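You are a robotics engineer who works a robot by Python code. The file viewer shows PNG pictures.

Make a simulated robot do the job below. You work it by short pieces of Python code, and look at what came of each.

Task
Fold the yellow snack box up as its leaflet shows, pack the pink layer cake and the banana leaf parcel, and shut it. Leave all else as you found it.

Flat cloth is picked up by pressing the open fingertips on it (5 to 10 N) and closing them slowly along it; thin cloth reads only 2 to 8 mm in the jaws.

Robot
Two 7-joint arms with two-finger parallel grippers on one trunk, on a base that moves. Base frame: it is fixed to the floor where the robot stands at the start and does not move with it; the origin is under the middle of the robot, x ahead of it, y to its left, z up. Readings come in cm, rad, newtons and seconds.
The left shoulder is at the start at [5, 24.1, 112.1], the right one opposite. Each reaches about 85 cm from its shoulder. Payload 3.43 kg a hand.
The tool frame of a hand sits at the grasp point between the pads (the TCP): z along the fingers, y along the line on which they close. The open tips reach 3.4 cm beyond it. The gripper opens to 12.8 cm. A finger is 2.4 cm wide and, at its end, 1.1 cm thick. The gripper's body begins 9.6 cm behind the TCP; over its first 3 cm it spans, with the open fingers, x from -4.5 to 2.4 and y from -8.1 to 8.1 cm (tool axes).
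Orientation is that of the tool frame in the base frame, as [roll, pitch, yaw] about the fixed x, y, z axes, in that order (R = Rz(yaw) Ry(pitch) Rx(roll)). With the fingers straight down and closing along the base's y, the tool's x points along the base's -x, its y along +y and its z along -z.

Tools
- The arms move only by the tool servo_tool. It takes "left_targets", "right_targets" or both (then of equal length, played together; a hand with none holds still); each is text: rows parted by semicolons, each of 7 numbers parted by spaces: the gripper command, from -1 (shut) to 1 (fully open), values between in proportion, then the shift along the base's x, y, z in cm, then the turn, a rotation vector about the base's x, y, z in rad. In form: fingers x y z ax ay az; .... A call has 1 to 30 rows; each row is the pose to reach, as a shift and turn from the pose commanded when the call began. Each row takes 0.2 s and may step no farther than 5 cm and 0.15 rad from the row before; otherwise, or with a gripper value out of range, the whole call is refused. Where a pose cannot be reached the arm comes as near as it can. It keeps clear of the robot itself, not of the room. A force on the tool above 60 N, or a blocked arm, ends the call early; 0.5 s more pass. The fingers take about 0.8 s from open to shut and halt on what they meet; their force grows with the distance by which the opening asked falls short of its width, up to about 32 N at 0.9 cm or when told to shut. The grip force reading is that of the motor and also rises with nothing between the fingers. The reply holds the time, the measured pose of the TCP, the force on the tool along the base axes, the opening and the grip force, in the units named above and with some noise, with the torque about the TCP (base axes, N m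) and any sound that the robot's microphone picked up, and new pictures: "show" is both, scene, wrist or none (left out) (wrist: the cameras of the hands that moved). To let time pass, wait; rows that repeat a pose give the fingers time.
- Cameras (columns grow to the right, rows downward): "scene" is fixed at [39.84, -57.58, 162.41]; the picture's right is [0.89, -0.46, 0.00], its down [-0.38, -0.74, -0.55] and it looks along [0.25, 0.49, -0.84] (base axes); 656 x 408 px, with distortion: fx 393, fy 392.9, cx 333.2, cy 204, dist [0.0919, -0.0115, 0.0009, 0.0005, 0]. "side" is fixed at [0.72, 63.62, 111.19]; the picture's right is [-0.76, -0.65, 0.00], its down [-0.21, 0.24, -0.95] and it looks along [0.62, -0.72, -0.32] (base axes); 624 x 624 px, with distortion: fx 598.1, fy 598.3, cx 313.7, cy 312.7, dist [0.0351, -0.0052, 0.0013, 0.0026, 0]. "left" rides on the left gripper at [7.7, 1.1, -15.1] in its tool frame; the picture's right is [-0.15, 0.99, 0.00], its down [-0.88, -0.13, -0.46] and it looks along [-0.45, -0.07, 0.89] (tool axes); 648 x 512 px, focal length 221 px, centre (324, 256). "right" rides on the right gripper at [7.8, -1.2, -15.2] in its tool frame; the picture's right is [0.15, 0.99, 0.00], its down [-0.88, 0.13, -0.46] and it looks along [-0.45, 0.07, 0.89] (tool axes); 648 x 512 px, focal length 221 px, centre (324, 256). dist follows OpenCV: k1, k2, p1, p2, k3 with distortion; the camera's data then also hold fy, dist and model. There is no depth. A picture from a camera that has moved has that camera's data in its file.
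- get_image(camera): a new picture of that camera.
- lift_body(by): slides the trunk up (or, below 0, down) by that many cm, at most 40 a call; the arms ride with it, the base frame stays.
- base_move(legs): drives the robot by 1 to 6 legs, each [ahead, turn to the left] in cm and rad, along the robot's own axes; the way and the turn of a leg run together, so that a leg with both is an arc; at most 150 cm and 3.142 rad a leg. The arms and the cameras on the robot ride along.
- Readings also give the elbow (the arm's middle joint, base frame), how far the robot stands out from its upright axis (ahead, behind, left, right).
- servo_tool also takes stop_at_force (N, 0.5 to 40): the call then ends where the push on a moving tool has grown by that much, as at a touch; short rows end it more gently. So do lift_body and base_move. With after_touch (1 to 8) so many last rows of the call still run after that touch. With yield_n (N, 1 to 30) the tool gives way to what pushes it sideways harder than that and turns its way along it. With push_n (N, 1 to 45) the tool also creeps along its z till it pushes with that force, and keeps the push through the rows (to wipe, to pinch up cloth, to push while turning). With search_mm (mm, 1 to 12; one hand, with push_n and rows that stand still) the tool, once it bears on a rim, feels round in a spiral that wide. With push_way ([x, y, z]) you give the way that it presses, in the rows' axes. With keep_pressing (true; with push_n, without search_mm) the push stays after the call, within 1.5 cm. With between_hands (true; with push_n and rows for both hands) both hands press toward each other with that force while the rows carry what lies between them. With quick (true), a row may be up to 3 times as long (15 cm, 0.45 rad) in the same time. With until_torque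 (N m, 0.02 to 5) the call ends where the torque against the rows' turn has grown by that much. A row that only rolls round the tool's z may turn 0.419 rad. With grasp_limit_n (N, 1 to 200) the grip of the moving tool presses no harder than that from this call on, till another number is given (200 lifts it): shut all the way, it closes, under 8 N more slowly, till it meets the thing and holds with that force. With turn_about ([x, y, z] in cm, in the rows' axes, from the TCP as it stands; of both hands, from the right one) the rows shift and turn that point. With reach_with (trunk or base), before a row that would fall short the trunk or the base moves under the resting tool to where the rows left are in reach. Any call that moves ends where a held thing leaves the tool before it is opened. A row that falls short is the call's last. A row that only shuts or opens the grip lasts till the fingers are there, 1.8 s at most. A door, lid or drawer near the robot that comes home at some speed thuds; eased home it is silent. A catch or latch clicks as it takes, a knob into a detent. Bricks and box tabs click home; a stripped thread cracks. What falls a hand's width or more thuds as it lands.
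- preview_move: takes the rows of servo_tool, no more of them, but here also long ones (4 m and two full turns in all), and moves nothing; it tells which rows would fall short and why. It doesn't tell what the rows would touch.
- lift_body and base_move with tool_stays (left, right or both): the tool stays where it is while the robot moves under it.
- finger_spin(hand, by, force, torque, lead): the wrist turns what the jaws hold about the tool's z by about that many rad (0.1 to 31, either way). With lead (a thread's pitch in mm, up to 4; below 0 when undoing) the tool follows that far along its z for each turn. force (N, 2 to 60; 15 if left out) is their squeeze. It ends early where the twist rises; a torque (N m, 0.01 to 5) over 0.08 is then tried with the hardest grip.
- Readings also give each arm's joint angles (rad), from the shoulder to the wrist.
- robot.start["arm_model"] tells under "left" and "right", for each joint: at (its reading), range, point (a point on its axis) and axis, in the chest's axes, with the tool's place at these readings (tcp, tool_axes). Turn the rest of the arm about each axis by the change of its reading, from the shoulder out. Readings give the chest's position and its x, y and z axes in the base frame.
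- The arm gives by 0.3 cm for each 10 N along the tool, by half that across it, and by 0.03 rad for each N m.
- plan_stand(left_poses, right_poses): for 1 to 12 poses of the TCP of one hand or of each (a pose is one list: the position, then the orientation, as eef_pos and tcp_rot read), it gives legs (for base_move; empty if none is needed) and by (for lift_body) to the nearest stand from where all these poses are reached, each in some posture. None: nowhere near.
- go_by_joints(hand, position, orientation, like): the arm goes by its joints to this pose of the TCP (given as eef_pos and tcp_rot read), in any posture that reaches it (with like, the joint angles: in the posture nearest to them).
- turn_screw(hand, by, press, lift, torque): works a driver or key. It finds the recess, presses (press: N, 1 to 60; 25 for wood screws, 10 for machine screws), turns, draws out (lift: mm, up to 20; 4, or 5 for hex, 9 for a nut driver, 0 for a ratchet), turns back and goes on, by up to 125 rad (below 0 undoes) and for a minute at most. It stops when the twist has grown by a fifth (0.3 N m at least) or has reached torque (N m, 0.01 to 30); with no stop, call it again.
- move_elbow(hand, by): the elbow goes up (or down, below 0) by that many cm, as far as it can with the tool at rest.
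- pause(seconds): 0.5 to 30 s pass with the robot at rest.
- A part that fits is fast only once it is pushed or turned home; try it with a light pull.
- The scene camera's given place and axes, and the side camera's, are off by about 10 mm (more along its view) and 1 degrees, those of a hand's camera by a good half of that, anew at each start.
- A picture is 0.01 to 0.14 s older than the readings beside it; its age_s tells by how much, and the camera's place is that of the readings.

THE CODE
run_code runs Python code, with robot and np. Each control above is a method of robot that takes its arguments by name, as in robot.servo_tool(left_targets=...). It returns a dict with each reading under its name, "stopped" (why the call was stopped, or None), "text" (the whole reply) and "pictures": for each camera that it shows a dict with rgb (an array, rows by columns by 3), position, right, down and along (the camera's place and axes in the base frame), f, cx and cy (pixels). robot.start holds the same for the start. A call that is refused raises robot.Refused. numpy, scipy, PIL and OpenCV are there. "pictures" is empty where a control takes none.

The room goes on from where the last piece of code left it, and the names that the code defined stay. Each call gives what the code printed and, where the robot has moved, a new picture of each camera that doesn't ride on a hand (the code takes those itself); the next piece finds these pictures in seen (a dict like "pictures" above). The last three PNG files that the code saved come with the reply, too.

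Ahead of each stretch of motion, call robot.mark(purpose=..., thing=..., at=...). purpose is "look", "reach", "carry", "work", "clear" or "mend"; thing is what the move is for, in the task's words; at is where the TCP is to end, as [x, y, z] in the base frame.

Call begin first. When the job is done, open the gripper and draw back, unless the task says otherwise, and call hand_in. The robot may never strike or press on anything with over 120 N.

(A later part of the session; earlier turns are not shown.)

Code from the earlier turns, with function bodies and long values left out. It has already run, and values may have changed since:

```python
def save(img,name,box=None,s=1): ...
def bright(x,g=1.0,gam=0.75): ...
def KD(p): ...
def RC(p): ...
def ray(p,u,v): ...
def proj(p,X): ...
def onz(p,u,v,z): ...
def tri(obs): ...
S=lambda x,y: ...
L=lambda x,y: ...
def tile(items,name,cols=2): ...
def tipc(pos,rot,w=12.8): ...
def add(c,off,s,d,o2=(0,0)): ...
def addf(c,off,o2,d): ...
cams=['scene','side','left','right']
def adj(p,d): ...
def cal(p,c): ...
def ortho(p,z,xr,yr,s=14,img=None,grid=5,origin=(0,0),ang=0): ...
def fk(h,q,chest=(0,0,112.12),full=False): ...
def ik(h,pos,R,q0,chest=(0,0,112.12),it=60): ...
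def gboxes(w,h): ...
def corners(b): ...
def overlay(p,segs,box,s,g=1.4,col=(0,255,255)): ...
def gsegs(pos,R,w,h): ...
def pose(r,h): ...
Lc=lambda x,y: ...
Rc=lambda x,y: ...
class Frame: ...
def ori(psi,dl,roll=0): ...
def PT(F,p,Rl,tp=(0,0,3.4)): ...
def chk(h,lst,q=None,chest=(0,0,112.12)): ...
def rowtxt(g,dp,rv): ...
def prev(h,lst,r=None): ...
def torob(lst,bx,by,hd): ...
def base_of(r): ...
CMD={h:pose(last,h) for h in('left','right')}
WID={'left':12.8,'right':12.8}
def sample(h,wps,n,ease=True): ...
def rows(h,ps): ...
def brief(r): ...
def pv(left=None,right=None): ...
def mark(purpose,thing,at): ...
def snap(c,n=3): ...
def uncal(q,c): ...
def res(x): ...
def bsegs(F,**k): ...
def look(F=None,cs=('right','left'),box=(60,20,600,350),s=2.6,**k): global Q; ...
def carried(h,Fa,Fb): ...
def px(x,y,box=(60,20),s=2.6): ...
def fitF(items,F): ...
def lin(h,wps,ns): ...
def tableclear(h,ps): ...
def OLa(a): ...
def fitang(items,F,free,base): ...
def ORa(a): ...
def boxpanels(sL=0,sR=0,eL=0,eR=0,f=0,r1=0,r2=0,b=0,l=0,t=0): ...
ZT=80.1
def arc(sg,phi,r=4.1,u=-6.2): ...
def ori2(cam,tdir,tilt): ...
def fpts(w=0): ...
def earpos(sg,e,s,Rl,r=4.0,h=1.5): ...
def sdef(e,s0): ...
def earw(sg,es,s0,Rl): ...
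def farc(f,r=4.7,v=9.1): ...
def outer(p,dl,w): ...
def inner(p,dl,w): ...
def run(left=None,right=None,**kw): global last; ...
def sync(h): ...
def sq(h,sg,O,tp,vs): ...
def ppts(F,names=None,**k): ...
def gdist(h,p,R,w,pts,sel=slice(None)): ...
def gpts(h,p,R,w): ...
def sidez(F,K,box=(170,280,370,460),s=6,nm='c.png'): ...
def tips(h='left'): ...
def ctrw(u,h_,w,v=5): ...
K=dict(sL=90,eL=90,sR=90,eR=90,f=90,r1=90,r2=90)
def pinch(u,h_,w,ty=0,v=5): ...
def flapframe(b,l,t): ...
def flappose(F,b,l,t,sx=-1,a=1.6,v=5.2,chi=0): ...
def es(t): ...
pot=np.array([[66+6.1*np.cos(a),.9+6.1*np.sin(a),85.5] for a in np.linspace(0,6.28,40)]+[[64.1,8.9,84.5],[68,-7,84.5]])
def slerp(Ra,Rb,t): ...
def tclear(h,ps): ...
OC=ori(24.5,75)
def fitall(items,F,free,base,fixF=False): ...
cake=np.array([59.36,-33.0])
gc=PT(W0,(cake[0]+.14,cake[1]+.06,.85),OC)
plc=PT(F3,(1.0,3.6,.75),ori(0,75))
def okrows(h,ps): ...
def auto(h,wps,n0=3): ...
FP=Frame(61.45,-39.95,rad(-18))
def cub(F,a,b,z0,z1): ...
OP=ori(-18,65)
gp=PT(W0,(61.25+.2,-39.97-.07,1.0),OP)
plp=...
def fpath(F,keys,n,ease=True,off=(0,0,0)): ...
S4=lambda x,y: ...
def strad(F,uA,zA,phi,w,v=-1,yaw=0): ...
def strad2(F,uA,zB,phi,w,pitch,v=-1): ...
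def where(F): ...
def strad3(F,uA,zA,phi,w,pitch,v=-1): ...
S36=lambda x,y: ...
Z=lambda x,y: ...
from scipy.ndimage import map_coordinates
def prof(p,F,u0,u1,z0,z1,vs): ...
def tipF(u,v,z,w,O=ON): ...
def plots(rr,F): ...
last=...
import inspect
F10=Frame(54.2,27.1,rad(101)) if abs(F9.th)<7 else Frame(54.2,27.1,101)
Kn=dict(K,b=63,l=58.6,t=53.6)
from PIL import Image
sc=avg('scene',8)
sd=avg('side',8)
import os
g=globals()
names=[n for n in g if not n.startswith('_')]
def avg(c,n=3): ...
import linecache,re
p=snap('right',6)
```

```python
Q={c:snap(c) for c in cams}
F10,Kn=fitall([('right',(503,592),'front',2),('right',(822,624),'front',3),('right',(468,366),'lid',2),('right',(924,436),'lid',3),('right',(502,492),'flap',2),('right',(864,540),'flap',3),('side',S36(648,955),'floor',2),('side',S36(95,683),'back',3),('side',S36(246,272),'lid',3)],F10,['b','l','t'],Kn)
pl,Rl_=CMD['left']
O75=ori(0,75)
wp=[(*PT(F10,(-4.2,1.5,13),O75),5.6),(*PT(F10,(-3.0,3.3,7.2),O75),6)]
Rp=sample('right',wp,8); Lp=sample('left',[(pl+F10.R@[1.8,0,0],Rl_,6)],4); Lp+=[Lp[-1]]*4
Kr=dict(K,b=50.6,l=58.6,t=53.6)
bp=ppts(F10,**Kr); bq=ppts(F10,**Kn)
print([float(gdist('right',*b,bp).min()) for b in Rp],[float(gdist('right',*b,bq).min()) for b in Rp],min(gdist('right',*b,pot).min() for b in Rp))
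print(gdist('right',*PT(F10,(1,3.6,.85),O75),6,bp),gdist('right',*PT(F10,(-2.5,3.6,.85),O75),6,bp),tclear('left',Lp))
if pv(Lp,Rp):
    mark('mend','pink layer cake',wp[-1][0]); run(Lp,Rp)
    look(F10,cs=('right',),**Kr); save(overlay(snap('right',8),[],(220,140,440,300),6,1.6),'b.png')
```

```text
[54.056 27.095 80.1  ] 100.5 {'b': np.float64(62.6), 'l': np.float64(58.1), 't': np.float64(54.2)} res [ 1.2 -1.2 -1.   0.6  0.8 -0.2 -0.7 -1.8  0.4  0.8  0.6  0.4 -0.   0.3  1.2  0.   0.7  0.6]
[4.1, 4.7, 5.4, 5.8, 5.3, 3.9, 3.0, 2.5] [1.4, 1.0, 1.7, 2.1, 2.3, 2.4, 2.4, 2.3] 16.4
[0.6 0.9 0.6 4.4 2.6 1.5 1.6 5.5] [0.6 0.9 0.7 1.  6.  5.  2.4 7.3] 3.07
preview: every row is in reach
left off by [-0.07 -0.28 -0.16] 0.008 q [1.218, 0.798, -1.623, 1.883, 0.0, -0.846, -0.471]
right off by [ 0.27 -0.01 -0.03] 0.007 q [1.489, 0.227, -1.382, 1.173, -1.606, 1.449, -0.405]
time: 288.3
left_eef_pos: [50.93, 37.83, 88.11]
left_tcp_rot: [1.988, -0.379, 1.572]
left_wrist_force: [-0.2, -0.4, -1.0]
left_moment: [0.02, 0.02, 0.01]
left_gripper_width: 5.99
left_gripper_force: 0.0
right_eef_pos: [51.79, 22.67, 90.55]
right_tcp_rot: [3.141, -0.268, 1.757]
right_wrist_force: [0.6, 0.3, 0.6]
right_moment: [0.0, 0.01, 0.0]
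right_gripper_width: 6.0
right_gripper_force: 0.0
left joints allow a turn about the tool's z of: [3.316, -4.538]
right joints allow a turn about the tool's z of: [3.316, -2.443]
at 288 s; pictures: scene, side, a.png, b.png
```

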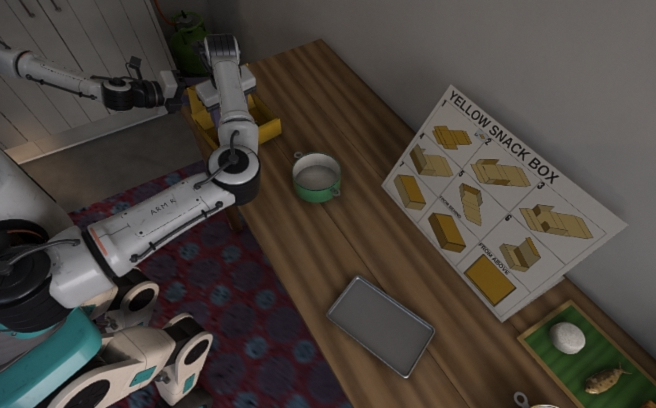

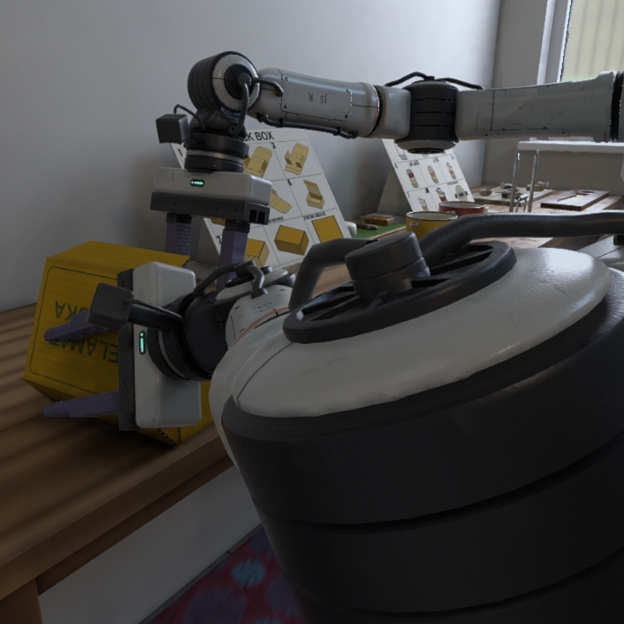

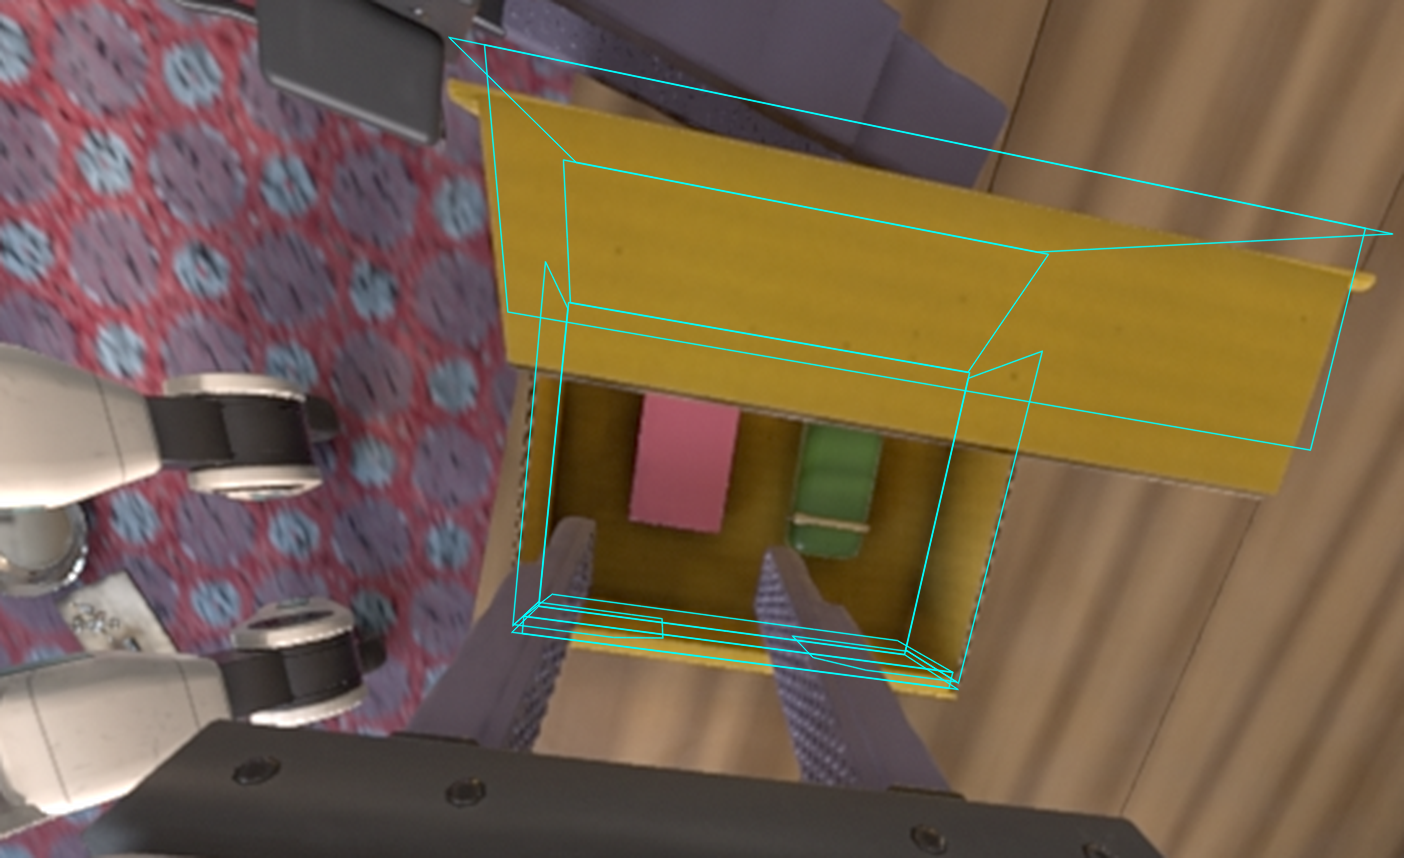

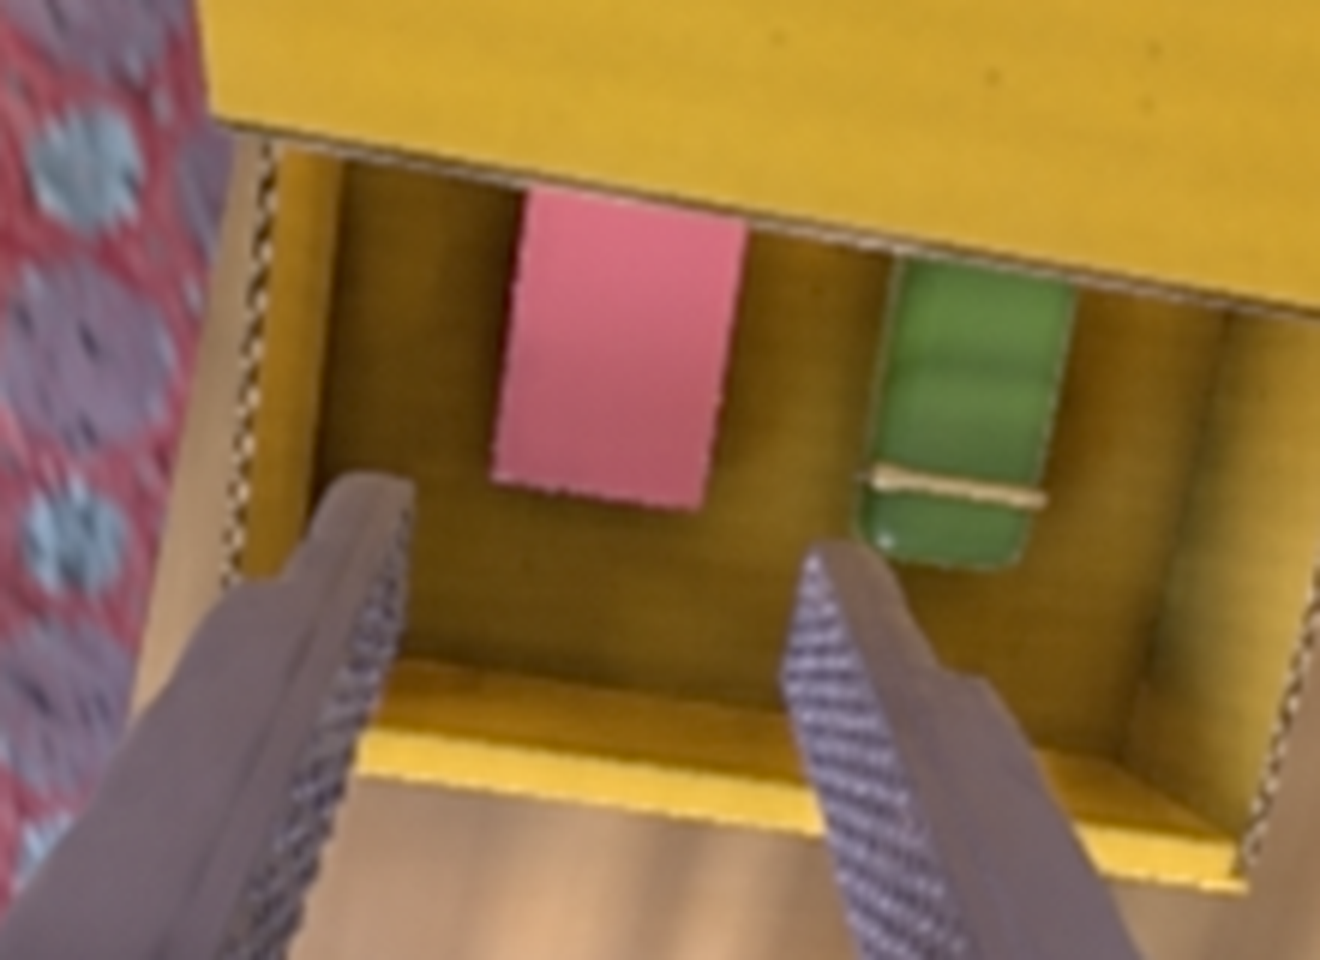

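```python
F11,Kr=fitall([('right',(957,698),'front',3),('right',(448,85),'lid',2),('right',(1376,280),'lid',3),('right',(508,364),'flap',2),('right',(1277,494),'flap',3)],F10,['b','l','t'],Kr,fixF=True)
pR=snap('right',8); pA=pR
B6=lambda x,y:(220+x/6,140+y/6)
for nm,xy,z in [('cake FL',(493,480),2.5),('cake FR',(702,510),2.5),('cake L',(526,190),2.5),('cake R',(748,225),2.5),('parc FL',(868,555),2),('parc FR',(1020,570),2),('parc L',(905,262),2),('parc R',(1077,288),2),
 ('inner foot',(410,658),.15),('inner foot',(780,712),.15),('inner foot',(1115,757),.15),('rim in',(372,733),5.42),('rim in',(812,790),5.42),('rim in',(1236,845),5.42),('rim out',(358,770),5.42),('rim out',(820,835),5.42),('rim out',(1245,892),5.42),('side L top',(268,150),5.3),('side L top',(230,575),5.3),('side R top',(1315,600),5.3),('side R top',(1248,860),5.3),('side L foot',(347,165),.15),('side R foot',(1230,310),.15)]:
    print(nm,F10.l(onz(pR,*B6(*xy),ZT+z)).round(2))
print(F10.l(pR['position']))
bp=ppts(F10,['flap','lid'],**Kr)
for dl_,u0 in[(75,.8),(73,.8),(72,.6)]:
    print(dl_,gdist('right',*PT(F10,(u0,3.6,.85),ori(0,dl_)),6,bp))
print(boxpanels(**Kr)['flap'])
```

```text
[54.056 27.095 80.1  ] 100.5 {'b': np.float64(53.0), 'l': np.float64(58.6), 't': np.float64(54.4)} res [ 0.4 -3.3 -0.2  1.1 -0.2 -2.1  0.2  1.   0.4 -0.3]
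cake FL [-1.97  5.3   2.5 ]
cake FR [-1.96  1.36  2.5 ]
cake L [3.17 5.37 2.5 ]
cake R [3.19 1.35 2.5 ]
parc FL [-2.38 -2.04  2.  ]
parc FR [-2.25 -5.07  2.  ]
parc L [ 3.07 -1.73  2.  ]
parc R [ 3.11 -5.05  2.  ]
inner foot [-5.97  6.64  0.15]
inner foot [-6.06 -1.24  0.15]
inner foot [-6.06 -8.68  0.15]
rim in [-6.32  6.68  5.42]
rim in [-6.32 -0.96  5.42]
rim in [-6.32 -8.72  5.42]
rim out [-6.99  6.85  5.42]
rim out [-7.11 -1.24  5.42]
rim out [-7.16 -9.1   5.42]
side L top [2.7  9.29 5.3 ]
side L top [-3.99  9.29  5.3 ]
side R top [-1.83 -9.11  5.3 ]
side R top [-6.6  -9.08  5.3 ]
side L foot [3.45 8.92 0.15]
side R foot [ 3.44 -8.95  0.15]
[-0.672  4.342 27.485]
75 [8.2 4.2 8.2 4.2 2.  1.  2.  5.7]
73 [8.3 4.5 8.3 4.5 2.6 1.5 1.9 5.8]
72 [8.6 4.8 8.6 4.8 3.  2.  2.  6. ]
[[ 5.362 -8.1   16.12 ]
 [ 5.362  8.1   16.12 ]
 [ 0.995  7.03  17.203]
 [ 0.995 -7.03  17.203]]
at 288 s; pictures: none, as the robot has not moved
```

```python
O74=ori(0,74)
gc=PT(F10,(.9,3.34,.85),O74)
mark('reach','pink layer cake',gc[0])
run(right=sample('right',[(*PT(F10,(0,3.34,4),O74),5.5),(*gc,5.2)],6),stop_at_force=4)
if not last['stopped']:
    r0=robot.pause(seconds=1.0); print(r0['text'])
    run(right=[(*gc,0)],grasp_limit_n=5)
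    save(overlay(snap('right',6),[],(220,170,440,330),6,1.8),'b.png')
```

```text
right off by [ 0.07  0.07 -0.01] 0.007 q [1.396, 0.113, -1.431, 1.035, -1.662, 1.325, -0.44]
time: 292.1
left_eef_pos: [50.93, 37.83, 88.11]
left_tcp_rot: [1.988, -0.379, 1.572]
left_wrist_force: [-0.2, 0.6, 0.8]
left_moment: [-0.01, -0.02, -0.01]
left_gripper_width: 5.99
left_gripper_force: 0.0
right_eef_pos: [50.85, 26.52, 84.21]
right_tcp_rot: [3.138, -0.285, 1.755]
right_wrist_force: [0.4, 0.4, 0.5]
right_moment: [0.0, 0.01, 0.01]
right_gripper_width: 5.1
right_gripper_force: 0.1
right joints allow a turn about the tool's z of: [3.491, -2.443]
time: 293.1
left_eef_pos: [50.93, 37.83, 88.11]
left_tcp_rot: [1.988, -0.379, 1.572]
left_wrist_force: [0.4, 0.0, 0.0]
left_mean force: [0.01, -0.08, -0.05]
left_moment: [-0.05, 0.02, -0.01]
left_gripper_width: 5.99
left_gripper_force: 0.1
left_joint angles: [1.218, 0.798, -1.623, 1.883, 0.0, -0.846, -0.471]
left_elbow: [6.12, 51.87, 103.79]
right_eef_pos: [50.85, 26.53, 84.25]
right_tcp_rot: [3.138, -0.285, 1.755]
right_wrist_force: [-0.2, 0.6, 0.3]
right_mean force: [-0.17, 0.12, -0.07]
right_moment: [0.0, -0.03, -0.02]
right_gripper_width: 5.1
right_gripper_force: 0.1
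right_joint angles: [1.396, 0.113, -1.429, 1.035, -1.662, 1.326, -0.44]
right_elbow: [43.23, -8.72, 106.34]
trunk travel left (down, up): [-29.1, 11.0]
robot x, y, heading: [0.23, 0.29, 0.42]
stands out: [66.4, 28.0, 51.0, 32.3]
chest position: [0.19, 0.05, 111.95]
chest axes: [[0.9124, 0.4093, 0.0], [-0.4093, 0.9124, 0.0], [0.0, 0.0, 1.0]]
right off by [0.07 0.07 0.01] 0.006 q [1.396, 0.113, -1.429, 1.035, -1.662, 1.326, -0.44]
time: 295.1
left_eef_pos: [50.93, 37.83, 88.11]
left_tcp_rot: [1.988, -0.379, 1.572]
left_wrist_force: [0.1, -0.1, 0.3]
left_mean force: [0.1, 0.09, 0.02]
left_moment: [-0.01, 0.05, -0.03]
left_gripper_width: 5.99
left_gripper_force: 0.2
right_eef_pos: [50.85, 26.52, 84.23]
right_tcp_rot: [3.14, -0.285, 1.755]
right_wrist_force: [0.8, -0.5, -0.4]
right_mean force: [-0.12, -0.25, -0.13]
right_moment: [0.0, -0.01, 0.01]
right_gripper_width: 3.95
right_gripper_force: 5.7
right joints allow a turn about the tool's z of: [3.491, -2.443]
at 295 s; pictures: scene, side, b.png
```

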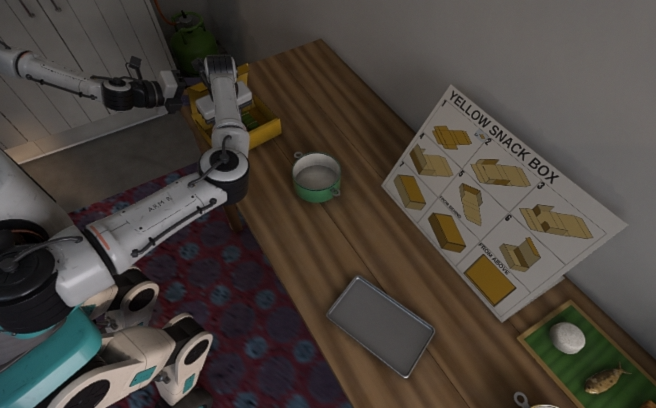

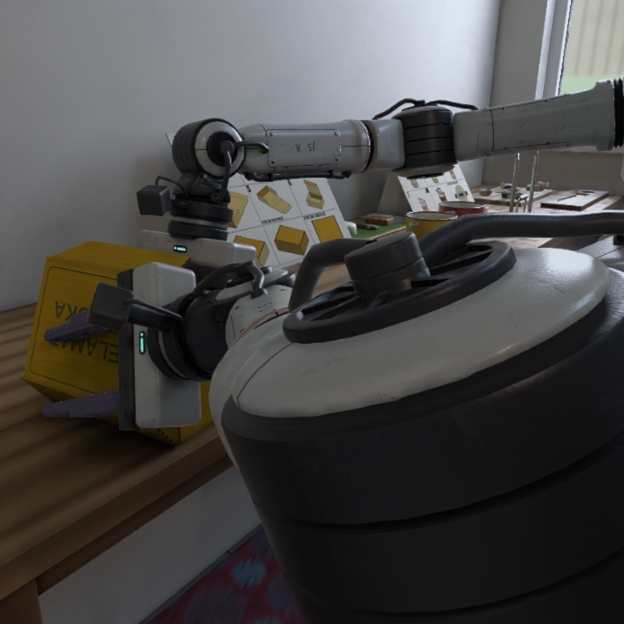

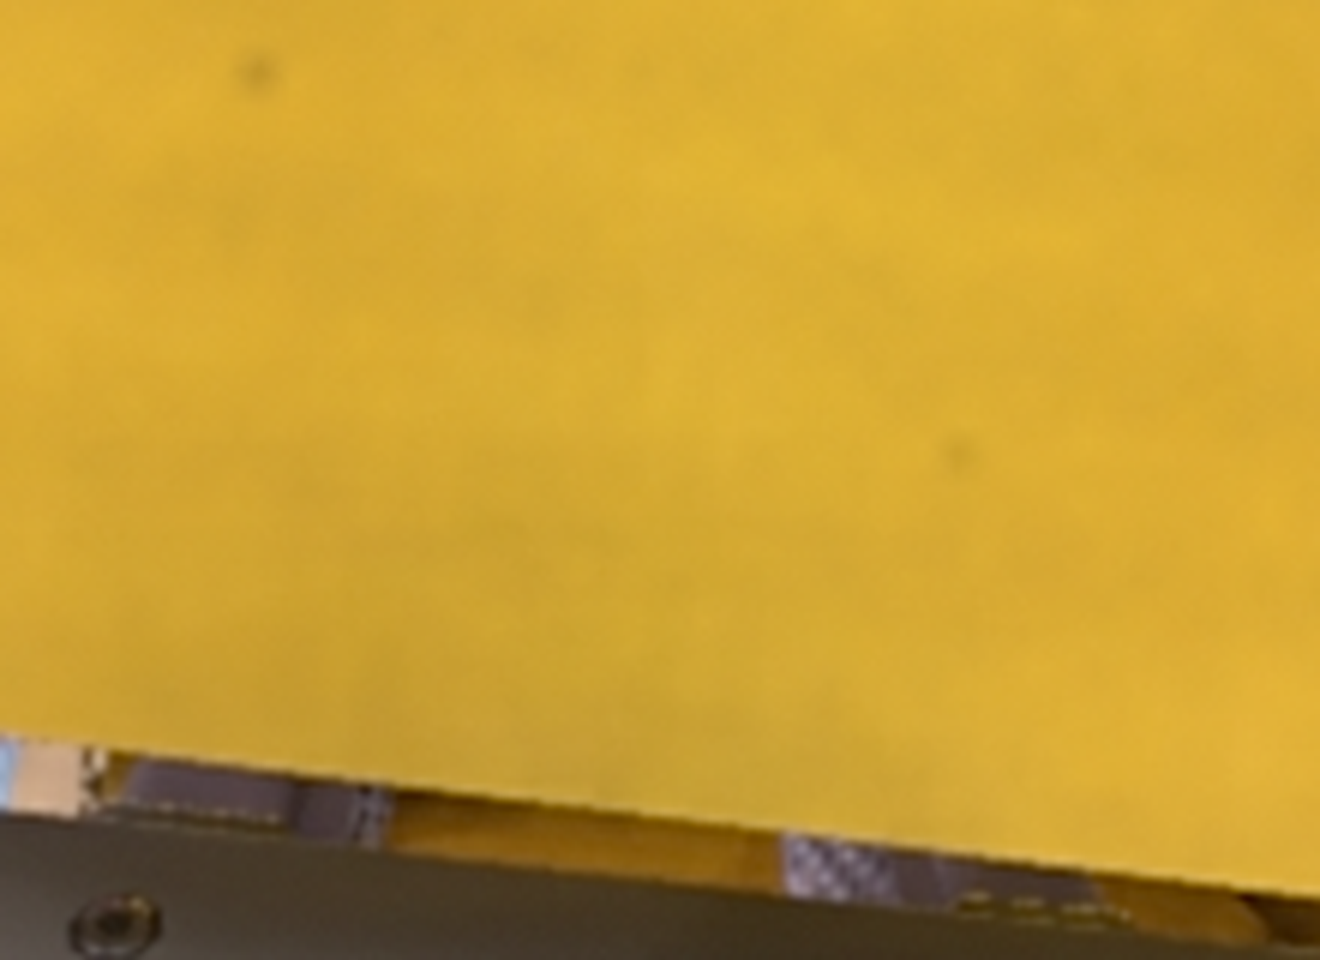

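```python
def mf(s=2):
    global last
    r=robot.pause(seconds=s); last=r; print('mean L',r['left_mean force'],'R',r['right_mean force'],'| box axes L',(F10.R.T@r['left_mean force']).round(2),'R',(F10.R.T@r['right_mean force']).round(2)); return r
pg0=pose(last,'right')[0]
w1=PT(F10,(.5,3.34,1.2),O74); w2=PT(F10,(-2.4,3.34,1.2),O74)
mark('carry','pink layer cake',PT(F10,(-3,3.34,.85),O74)[0])
run(right=sample('right',[(*w1,0),(*w2,0)],6),stop_at_force=3)
mf(2)
pB=snap('right',10); save(overlay(pB,[],(220,190,440,350),6,1.8),'b.png')
print(F10.R.T@(pose(last,'right')[0]-pg0),F10.l(pB['position']))
```

```text
right off by [ 0.12  0.03 -0.09] 0.008 q [1.391, 0.227, -1.426, 1.164, -1.658, 1.333, -0.424]
time: 296.9
left_eef_pos: [50.93, 37.83, 88.11]
left_tcp_rot: [1.988, -0.379, 1.572]
left_wrist_force: [0.4, 0.8, -0.4]
left_moment: [-0.01, 0.0, -0.03]
left_gripper_width: 5.99
left_gripper_force: 0.0
right_eef_pos: [51.5, 23.24, 84.48]
right_tcp_rot: [3.138, -0.286, 1.755]
right_wrist_force: [0.8, -0.2, -0.4]
right_moment: [0.02, -0.01, 0.0]
right_gripper_width: 3.95
right_gripper_force: 7.4
right joints allow a turn about the tool's z of: [3.491, -2.443]
mean L [-0.03, 0.21, -0.26] R [0.09, 0.08, -0.34] | box axes L [ 0.21 -0.01 -0.26] R [ 0.06 -0.1  -0.34]
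[-3.301 -0.029  0.25 ] [-0.466  4.284 21.52 ]
at 299 s; pictures: scene, side, b.png
```

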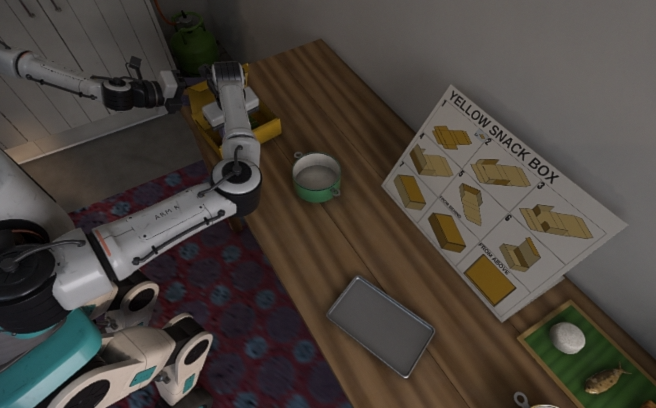

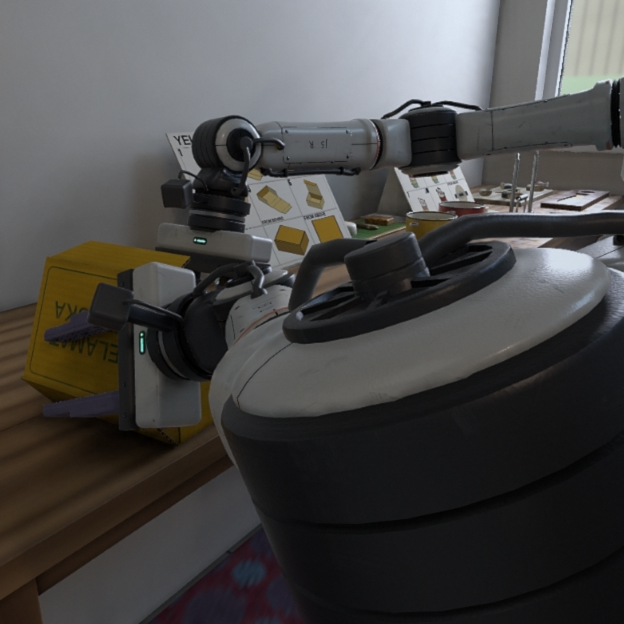

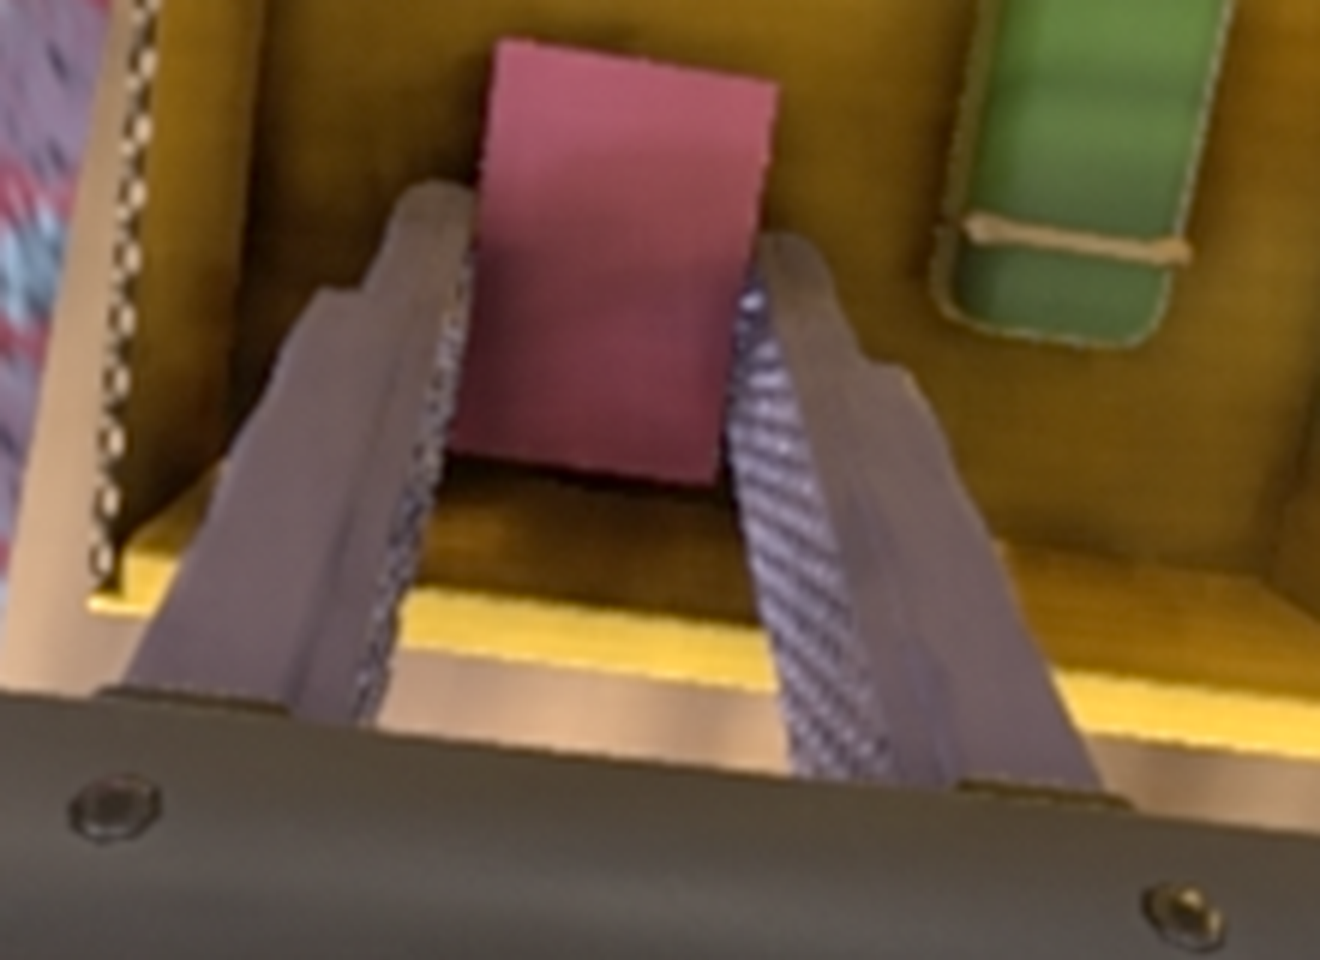

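```python
def edge(p,F,z,axis,c0,span,rng=.5,ch=(.33,.33,.33),sgn=0):
    """place of an edge across 'axis' (0:u,1:v) near c0, averaged over span of the other axis"""
    cs=np.arange(c0-rng,c0+rng,.01); os_=np.linspace(*span,25); pr=[]
    im=p['rgb']@np.array(ch)
    for c in cs:
        X=np.zeros((25,3)); X[:,axis]=c; X[:,1-axis]=os_; X[:,2]=z
        uv=proj(p,F.w(X)); pr.append(map_coordinates(im,[uv[:,1]-.5,uv[:,0]-.5],order=1).mean())
    from scipy.ndimage import gaussian_filter1d
    gr=gaussian_filter1d(np.array(pr),5,order=1); gr=np.abs(gr) if sgn==0 else gr*sgn; gr[:8]=0; gr[-8:]=0
    return round(float(cs[np.argmax(gr)]),3)
PK=(.5,-.5,1)
for z in(2.0,2.4,2.8):
    print(z,'A width',edge(pA,F10,z,1,5.33,(-1.5,2.5),ch=PK)-edge(pA,F10,z,1,1.35,(-1.5,2.5),ch=PK),'front',edge(pA,F10,z,0,-1.96,(1.8,4.9),ch=PK),
      '| B width',edge(pB,F10,z+.25,1,5.33,(-.6,.3),ch=PK)-edge(pB,F10,z+.25,1,1.35,(-.6,.3),ch=PK),'front',edge(pB,F10,z+.25,0,-5.3,(1.7,3),ch=PK),edge(pB,F10,z+.25,0,-5.3,(3.7,5),ch=PK),'rear',edge(pB,F10,z+.25,0,.7,(1.8,4.9),ch=PK))
for p_,nm in((pA,'A'),(pB,'B')):
    print(nm,'rim in',[edge(p_,F10,5.42,0,-6.3,s_,sgn=-1) for s_ in[(8.5,8.7),(3.7,5),(1.2,2.5),(-6,-4)]],'out',[edge(p_,F10,5.42,0,-7.1,s_,ch=(.5,.5,-1)) for s_ in[(3.7,5),(1.2,2.5),(-6,-4)]],'foot',[edge(p_,F10,.15,0,-6.05,s_,ch=(1,0,-1)) for s_ in[(-5.5,-4.3),(-8,-6.5)]])
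```

```text
2.0 A width 4.039999999999999 front -2.02 | B width 4.02 front -5.21 -5.2 rear 0.77
2.4 A width 3.9699999999999998 front -2.0 | B width 3.9400000000000004 front -5.12 -5.1 rear 0.75
2.8 A width 3.91 front -1.97 | B width 3.8599999999999994 front -5.02 -5.0 rear 0.72
A rim in [-6.8, -6.27, -6.28, -6.27] out [-7.04, -7.07, -6.71] foot [-5.66, -6.13]
B rim in [-6.24, -6.26, -6.28, -6.37] out [-7.04, -7.06, -7.14] foot [-6.12, -6.22]
at 299 s; pictures: none, as the robot has not moved
```

```python
w3=PT(F10,(-3.0,3.34,.9),O74)
run(right=sample('right',[(*w3,0)],3),stop_at_force=3)
pC=snap('right',10); save(overlay(pC,[],(220,190,440,350),6,1.8),'b.png')
print(F10.R.T@(pose(last,'right')[0]-pg0))
def gapc(p_,z=2.05,F=F10): print('cake front',edge(p_,F,z,0,-5.8,(1.7,3),.4,ch=PK,sgn=1),edge(p_,F,z,0,-5.8,(3.7,5),.4,ch=PK,sgn=1),'rear',edge(p_,F,z,0,.2,(1.8,4.9),ch=PK),'rim in',[edge(p_,F,5.42,0,-6.3,s_,sgn=-1) for s_ in[(3.7,5),(1.4,2.5)]])
gapc(pC)
```

```text
right off by [ 0.06 -0.04 -0.02] 0.007 q [1.386, 0.244, -1.428, 1.185, -1.66, 1.332, -0.421]
time: 299.8
left_eef_pos: [50.93, 37.83, 88.11]
left_tcp_rot: [1.988, -0.379, 1.572]
left_wrist_force: [0.2, -0.4, -0.1]
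left_moment: [-0.03, -0.04, 0.03]
left_gripper_width: 5.99
left_gripper_force: 0.1
right_eef_pos: [51.55, 22.58, 84.25]
right_tcp_rot: [3.138, -0.285, 1.755]
right_wrist_force: [-0.2, -0.1, -1.9]
right_moment: [0.0, 0.01, 0.0]
right_gripper_width: 3.95
right_gripper_force: 6.5
right joints allow a turn about the tool's z of: [3.491, -2.443]
[-4.002  0.03   0.02 ]
cake front -5.8 -5.78 rear 0.17 rim in [-6.28, -6.3]
at 300 s; pictures: scene, side, b.png
```

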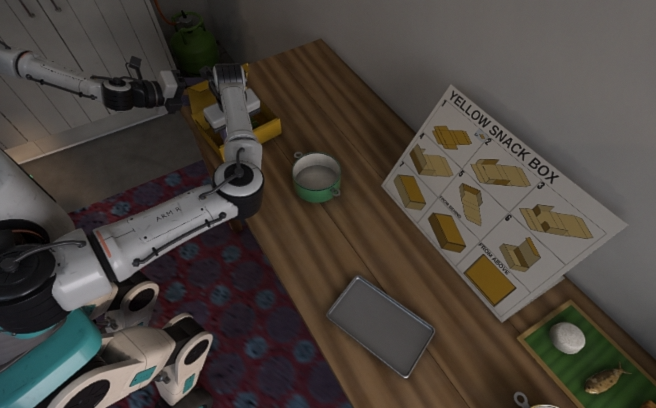

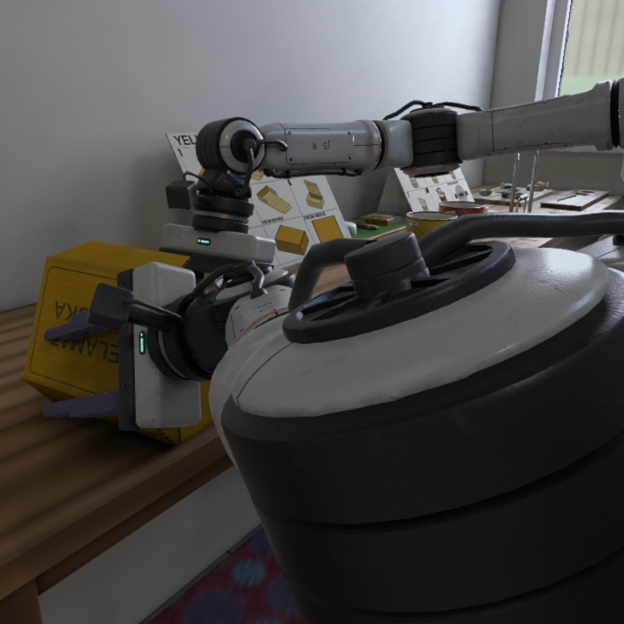

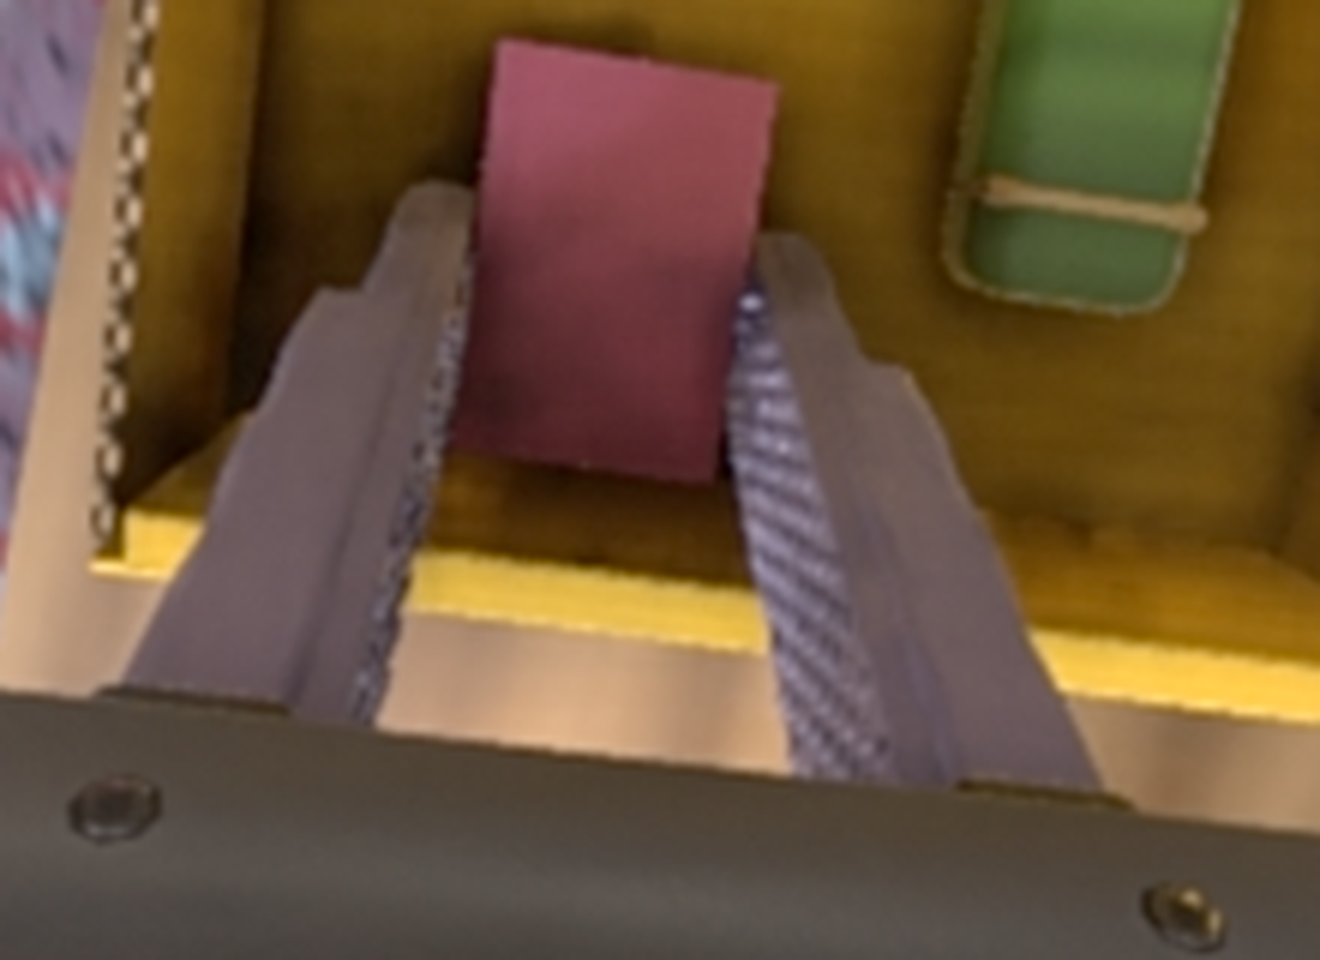

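```python
GR=(-1,1,.3)
print('parcel sides',edge(pC,F10,2.0,1,-1.95,(-.5,.5),ch=GR),edge(pC,F10,2.0,1,-5.0,(-.5,.5),ch=GR),'front',edge(pC,F10,1.9,0,-2.35,(-4.2,-2.8),ch=GR))
vp=-3.47
gp=PT(F10,(1.15,vp,.85),O74)
Rp=[(*w3,5.1)]*3
keep=WID['right']; WID['right']=5.1
Rp+=sample('right',[(*PT(F10,(-2.9,3.34,3.1),O74),5.1),(*PT(F10,(-1,0,3.9),O74),4.8),(*PT(F10,(.9,vp,3.1),O74),4.6),(*gp,4.6)],12); WID['right']=keep
print(np.round([F10.l(p+3.4*R[:,2]) for p,R,w in Rp],1).tolist(),gdist('right',*gp,4.6,ppts(F10,['flap','lid'],**Kr)))
mark('reach','banana leaf parcel',gp[0])
run(right=Rp)
if not last['stopped']:
    print(last['right_wrist_force'])
    run(right=[(*gp,0)],grasp_limit_n=5)
    if 2.6<last['right_gripper_width']<3.5:
        mark('carry','banana leaf parcel',PT(F10,(-2.4,vp,.9),O74)[0])
        run(right=sample('right',[(*PT(F10,(.75,vp,1.2),O74),0),(*PT(F10,(-1.85,vp,1.2),O74),0)],6),stop_at_force=3)
        mf(2)
pD=snap('right',10); save(overlay(pD,[],(190,190,410,350),6,1.8),'b.png')
```

```text
parcel sides -1.83 -5.12 front -2.42
[[-3.0, 3.3, 0.9], [-3.0, 3.3, 0.9], [-3.0, 3.3, 0.9], [-3.0, 3.3, 1.7], [-2.9, 3.3, 2.6], [-2.9, 3.3, 3.2], [-2.4, 2.6, 3.6], [-1.7, 1.2, 3.8], [-1.0, -0.1, 3.9], [-0.3, -1.4, 3.8], [0.4, -2.7, 3.5], [0.8, -3.4, 3.2], [1.0, -3.5, 2.6], [1.1, -3.5, 1.7], [1.2, -3.5, 0.8]] [7.9 4.1 7.9 4.1 2.  0.9 2.  5.6]
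right off by [ 0.05  0.08 -0.1 ] 0.006 q [1.45, -0.176, -1.382, 0.316, -1.588, 1.337, -0.88]
time: 303.6
left_eef_pos: [50.93, 37.84, 88.11]
left_tcp_rot: [1.988, -0.379, 1.572]
left_wrist_force: [0.5, -0.4, 0.1]
left_moment: [-0.04, 0.01, 0.01]
left_gripper_width: 5.99
left_gripper_force: 0.1
right_eef_pos: [57.48, 28.02, 84.12]
right_tcp_rot: [3.14, -0.285, 1.755]
right_wrist_force: [0.1, 0.3, 0.5]
right_moment: [0.02, -0.03, 0.01]
right_gripper_width: 4.78
right_gripper_force: 0.1
right joints allow a turn about the tool's z of: [4.014, -2.094]
[0.1, 0.3, 0.5]
right off by [ 0.07  0.06 -0.12] 0.006 q [1.45, -0.175, -1.382, 0.318, -1.588, 1.337, -0.878]
time: 305.1
left_eef_pos: [50.93, 37.84, 88.1]
left_tcp_rot: [1.988, -0.379, 1.572]
left_wrist_force: [-0.5, -0.4, -0.3]
left_mean force: [-0.16, 0.1, 0.22]
left_moment: [0.01, 0.01, 0.01]
left_gripper_width: 5.99
left_gripper_force: 0.1
right_eef_pos: [57.5, 28.0, 84.1]
right_tcp_rot: [3.14, -0.285, 1.754]
right_wrist_force: [0.2, -0.1, 0.6]
right_mean force: [0.11, 0.05, -0.11]
right_moment: [-0.01, -0.01, -0.02]
right_gripper_width: 3.37
right_gripper_force: 6.6
right joints allow a turn about the tool's z of: [4.014, -2.094]
right off by [ 0.06  0.02 -0.01] 0.006 q [1.431, 0.021, -1.395, 0.634, -1.6, 1.349, -0.752]
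time: 306.9
left_eef_pos: [50.93, 37.85, 88.1]
left_tcp_rot: [1.988, -0.379, 1.572]
left_wrist_force: [-0.2, -0.1, -0.3]
left_moment: [0.01, 0.0, -0.01]
left_gripper_width: 5.99
left_gripper_force: 0.0
right_eef_pos: [58.04, 25.01, 84.56]
right_tcp_rot: [3.14, -0.285, 1.754]
right_wrist_force: [0.6, 0.7, -0.8]
right_moment: [0.01, -0.02, 0.01]
right_gripper_width: 3.37
right_gripper_force: 6.6
right joints allow a turn about the tool's z of: [3.665, -2.269]
mean L [0.05, 0.13, 0.12] R [0.09, 0.0, -0.63] | box axes L [ 0.12 -0.07  0.12] R [-0.02 -0.09 -0.63]
at 309 s; pictures: scene, side, b.png
```

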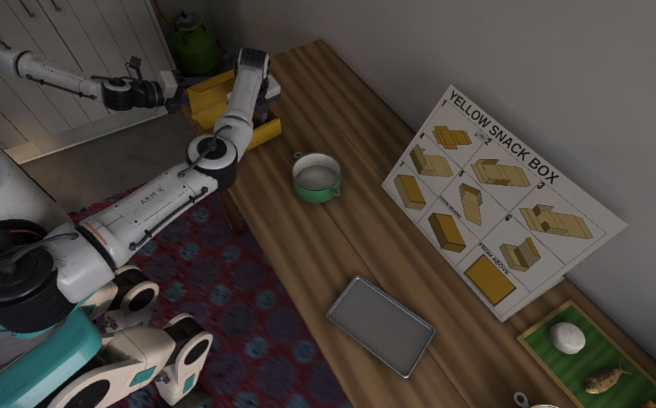

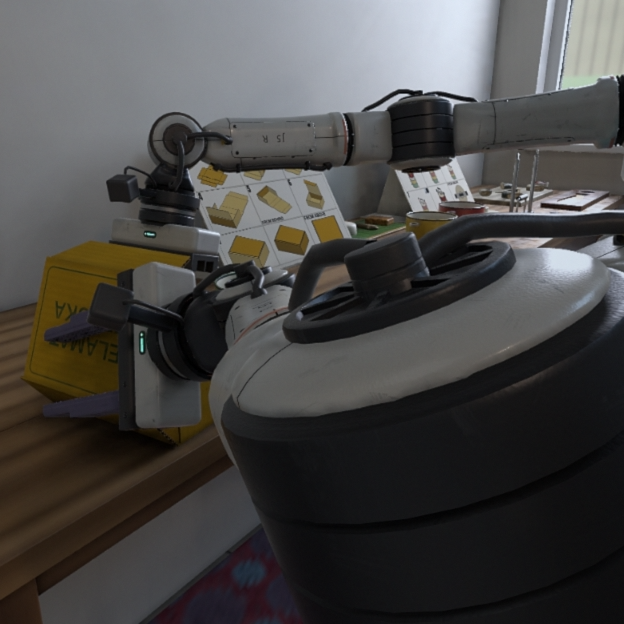

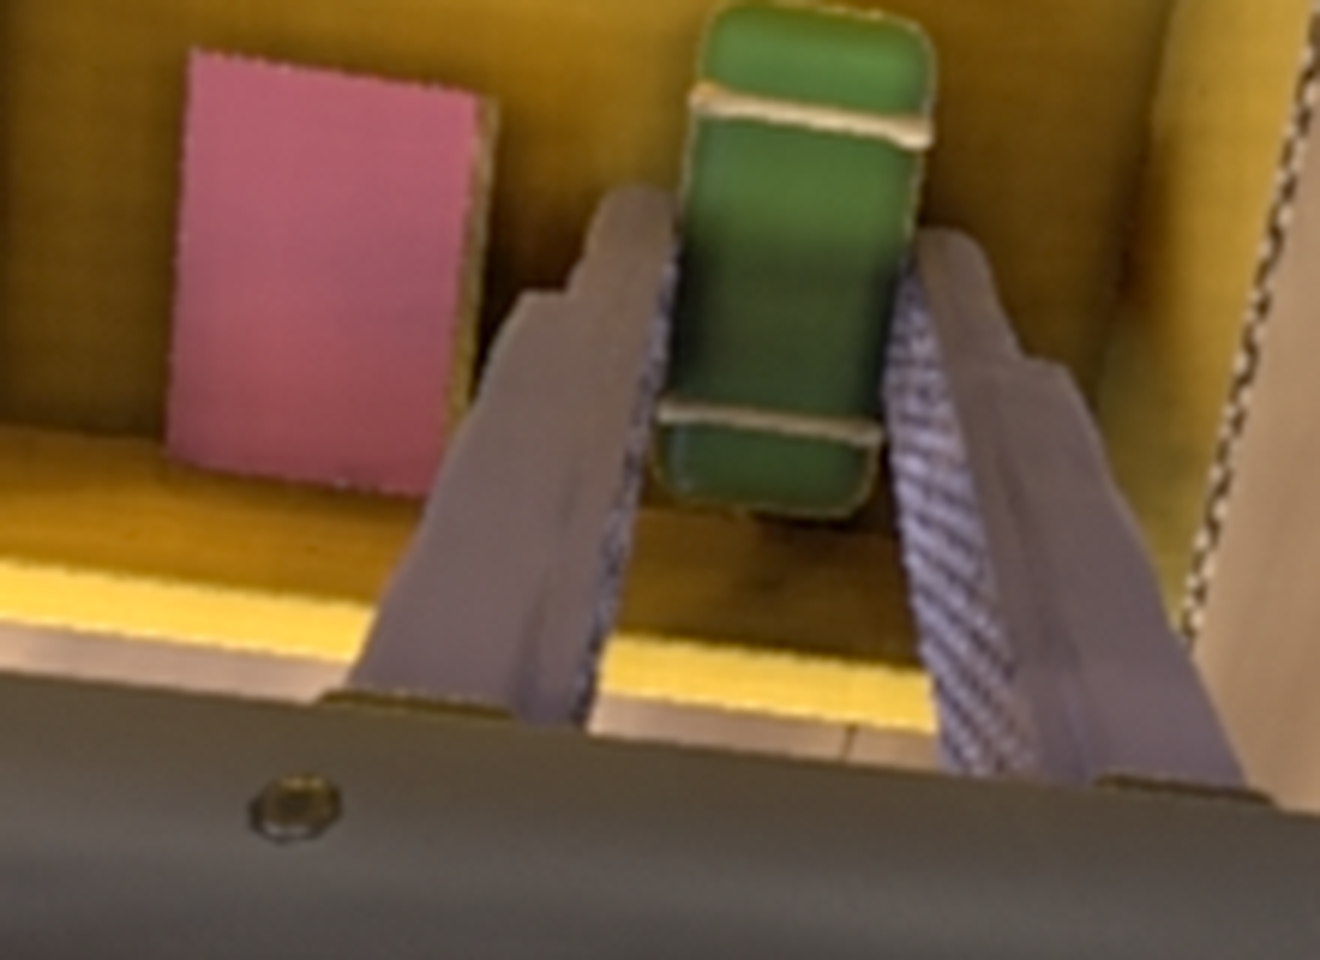

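```python
B6b=lambda x,y:(190+x/6,190+y/6)
for z in(1.3,1.7,2.1):
    print(z,'front',edge(pD,F10,z+.45,0,-5.4,(-4.2,-2.8),.4,ch=GR,sgn=1),F10.l(onz(pD,*B6b(760,512),ZT+z+.45)).round(2),'rear',edge(pD,F10,z+.45,0,2.1,(-4.2,-2.8),ch=GR,sgn=-1),'sides',edge(pD,F10,z+.45,1,-1.8,(-.3,.3),ch=GR,sgn=-1),edge(pD,F10,z+.45,1,-5.2,(-.3,.3),ch=GR,sgn=1))
print('rim in',[edge(pD,F10,5.42,0,-6.3,s_,sgn=-1) for s_ in[(3.7,5),(1.4,2.5),(-3,-2),(-5,-4)]],'foot',edge(pD,F10,.1,0,-6.0,(6.4,8),ch=(1,0,-1),sgn=-1))
gapc(pD)
save(overlay(pD,[],(280,240,360,310),14,2.6),'b.png')
```

```text
1.3 front -5.4 [-5.43 -3.59  1.75] rear 2.2 sides -1.76 -5.25
1.7 front -5.28 [-5.32 -3.57  2.15] rear 2.16 sides -1.78 -5.19
2.1 front -5.17 [-5.2  -3.54  2.55] rear 2.12 sides -1.79 -5.13
rim in [-6.25, -6.26, -6.27, -6.27] foot -6.01
cake front -5.75 -5.72 rear 0.24 rim in [-6.25, -6.26]
at 309 s; pictures: b.png
```

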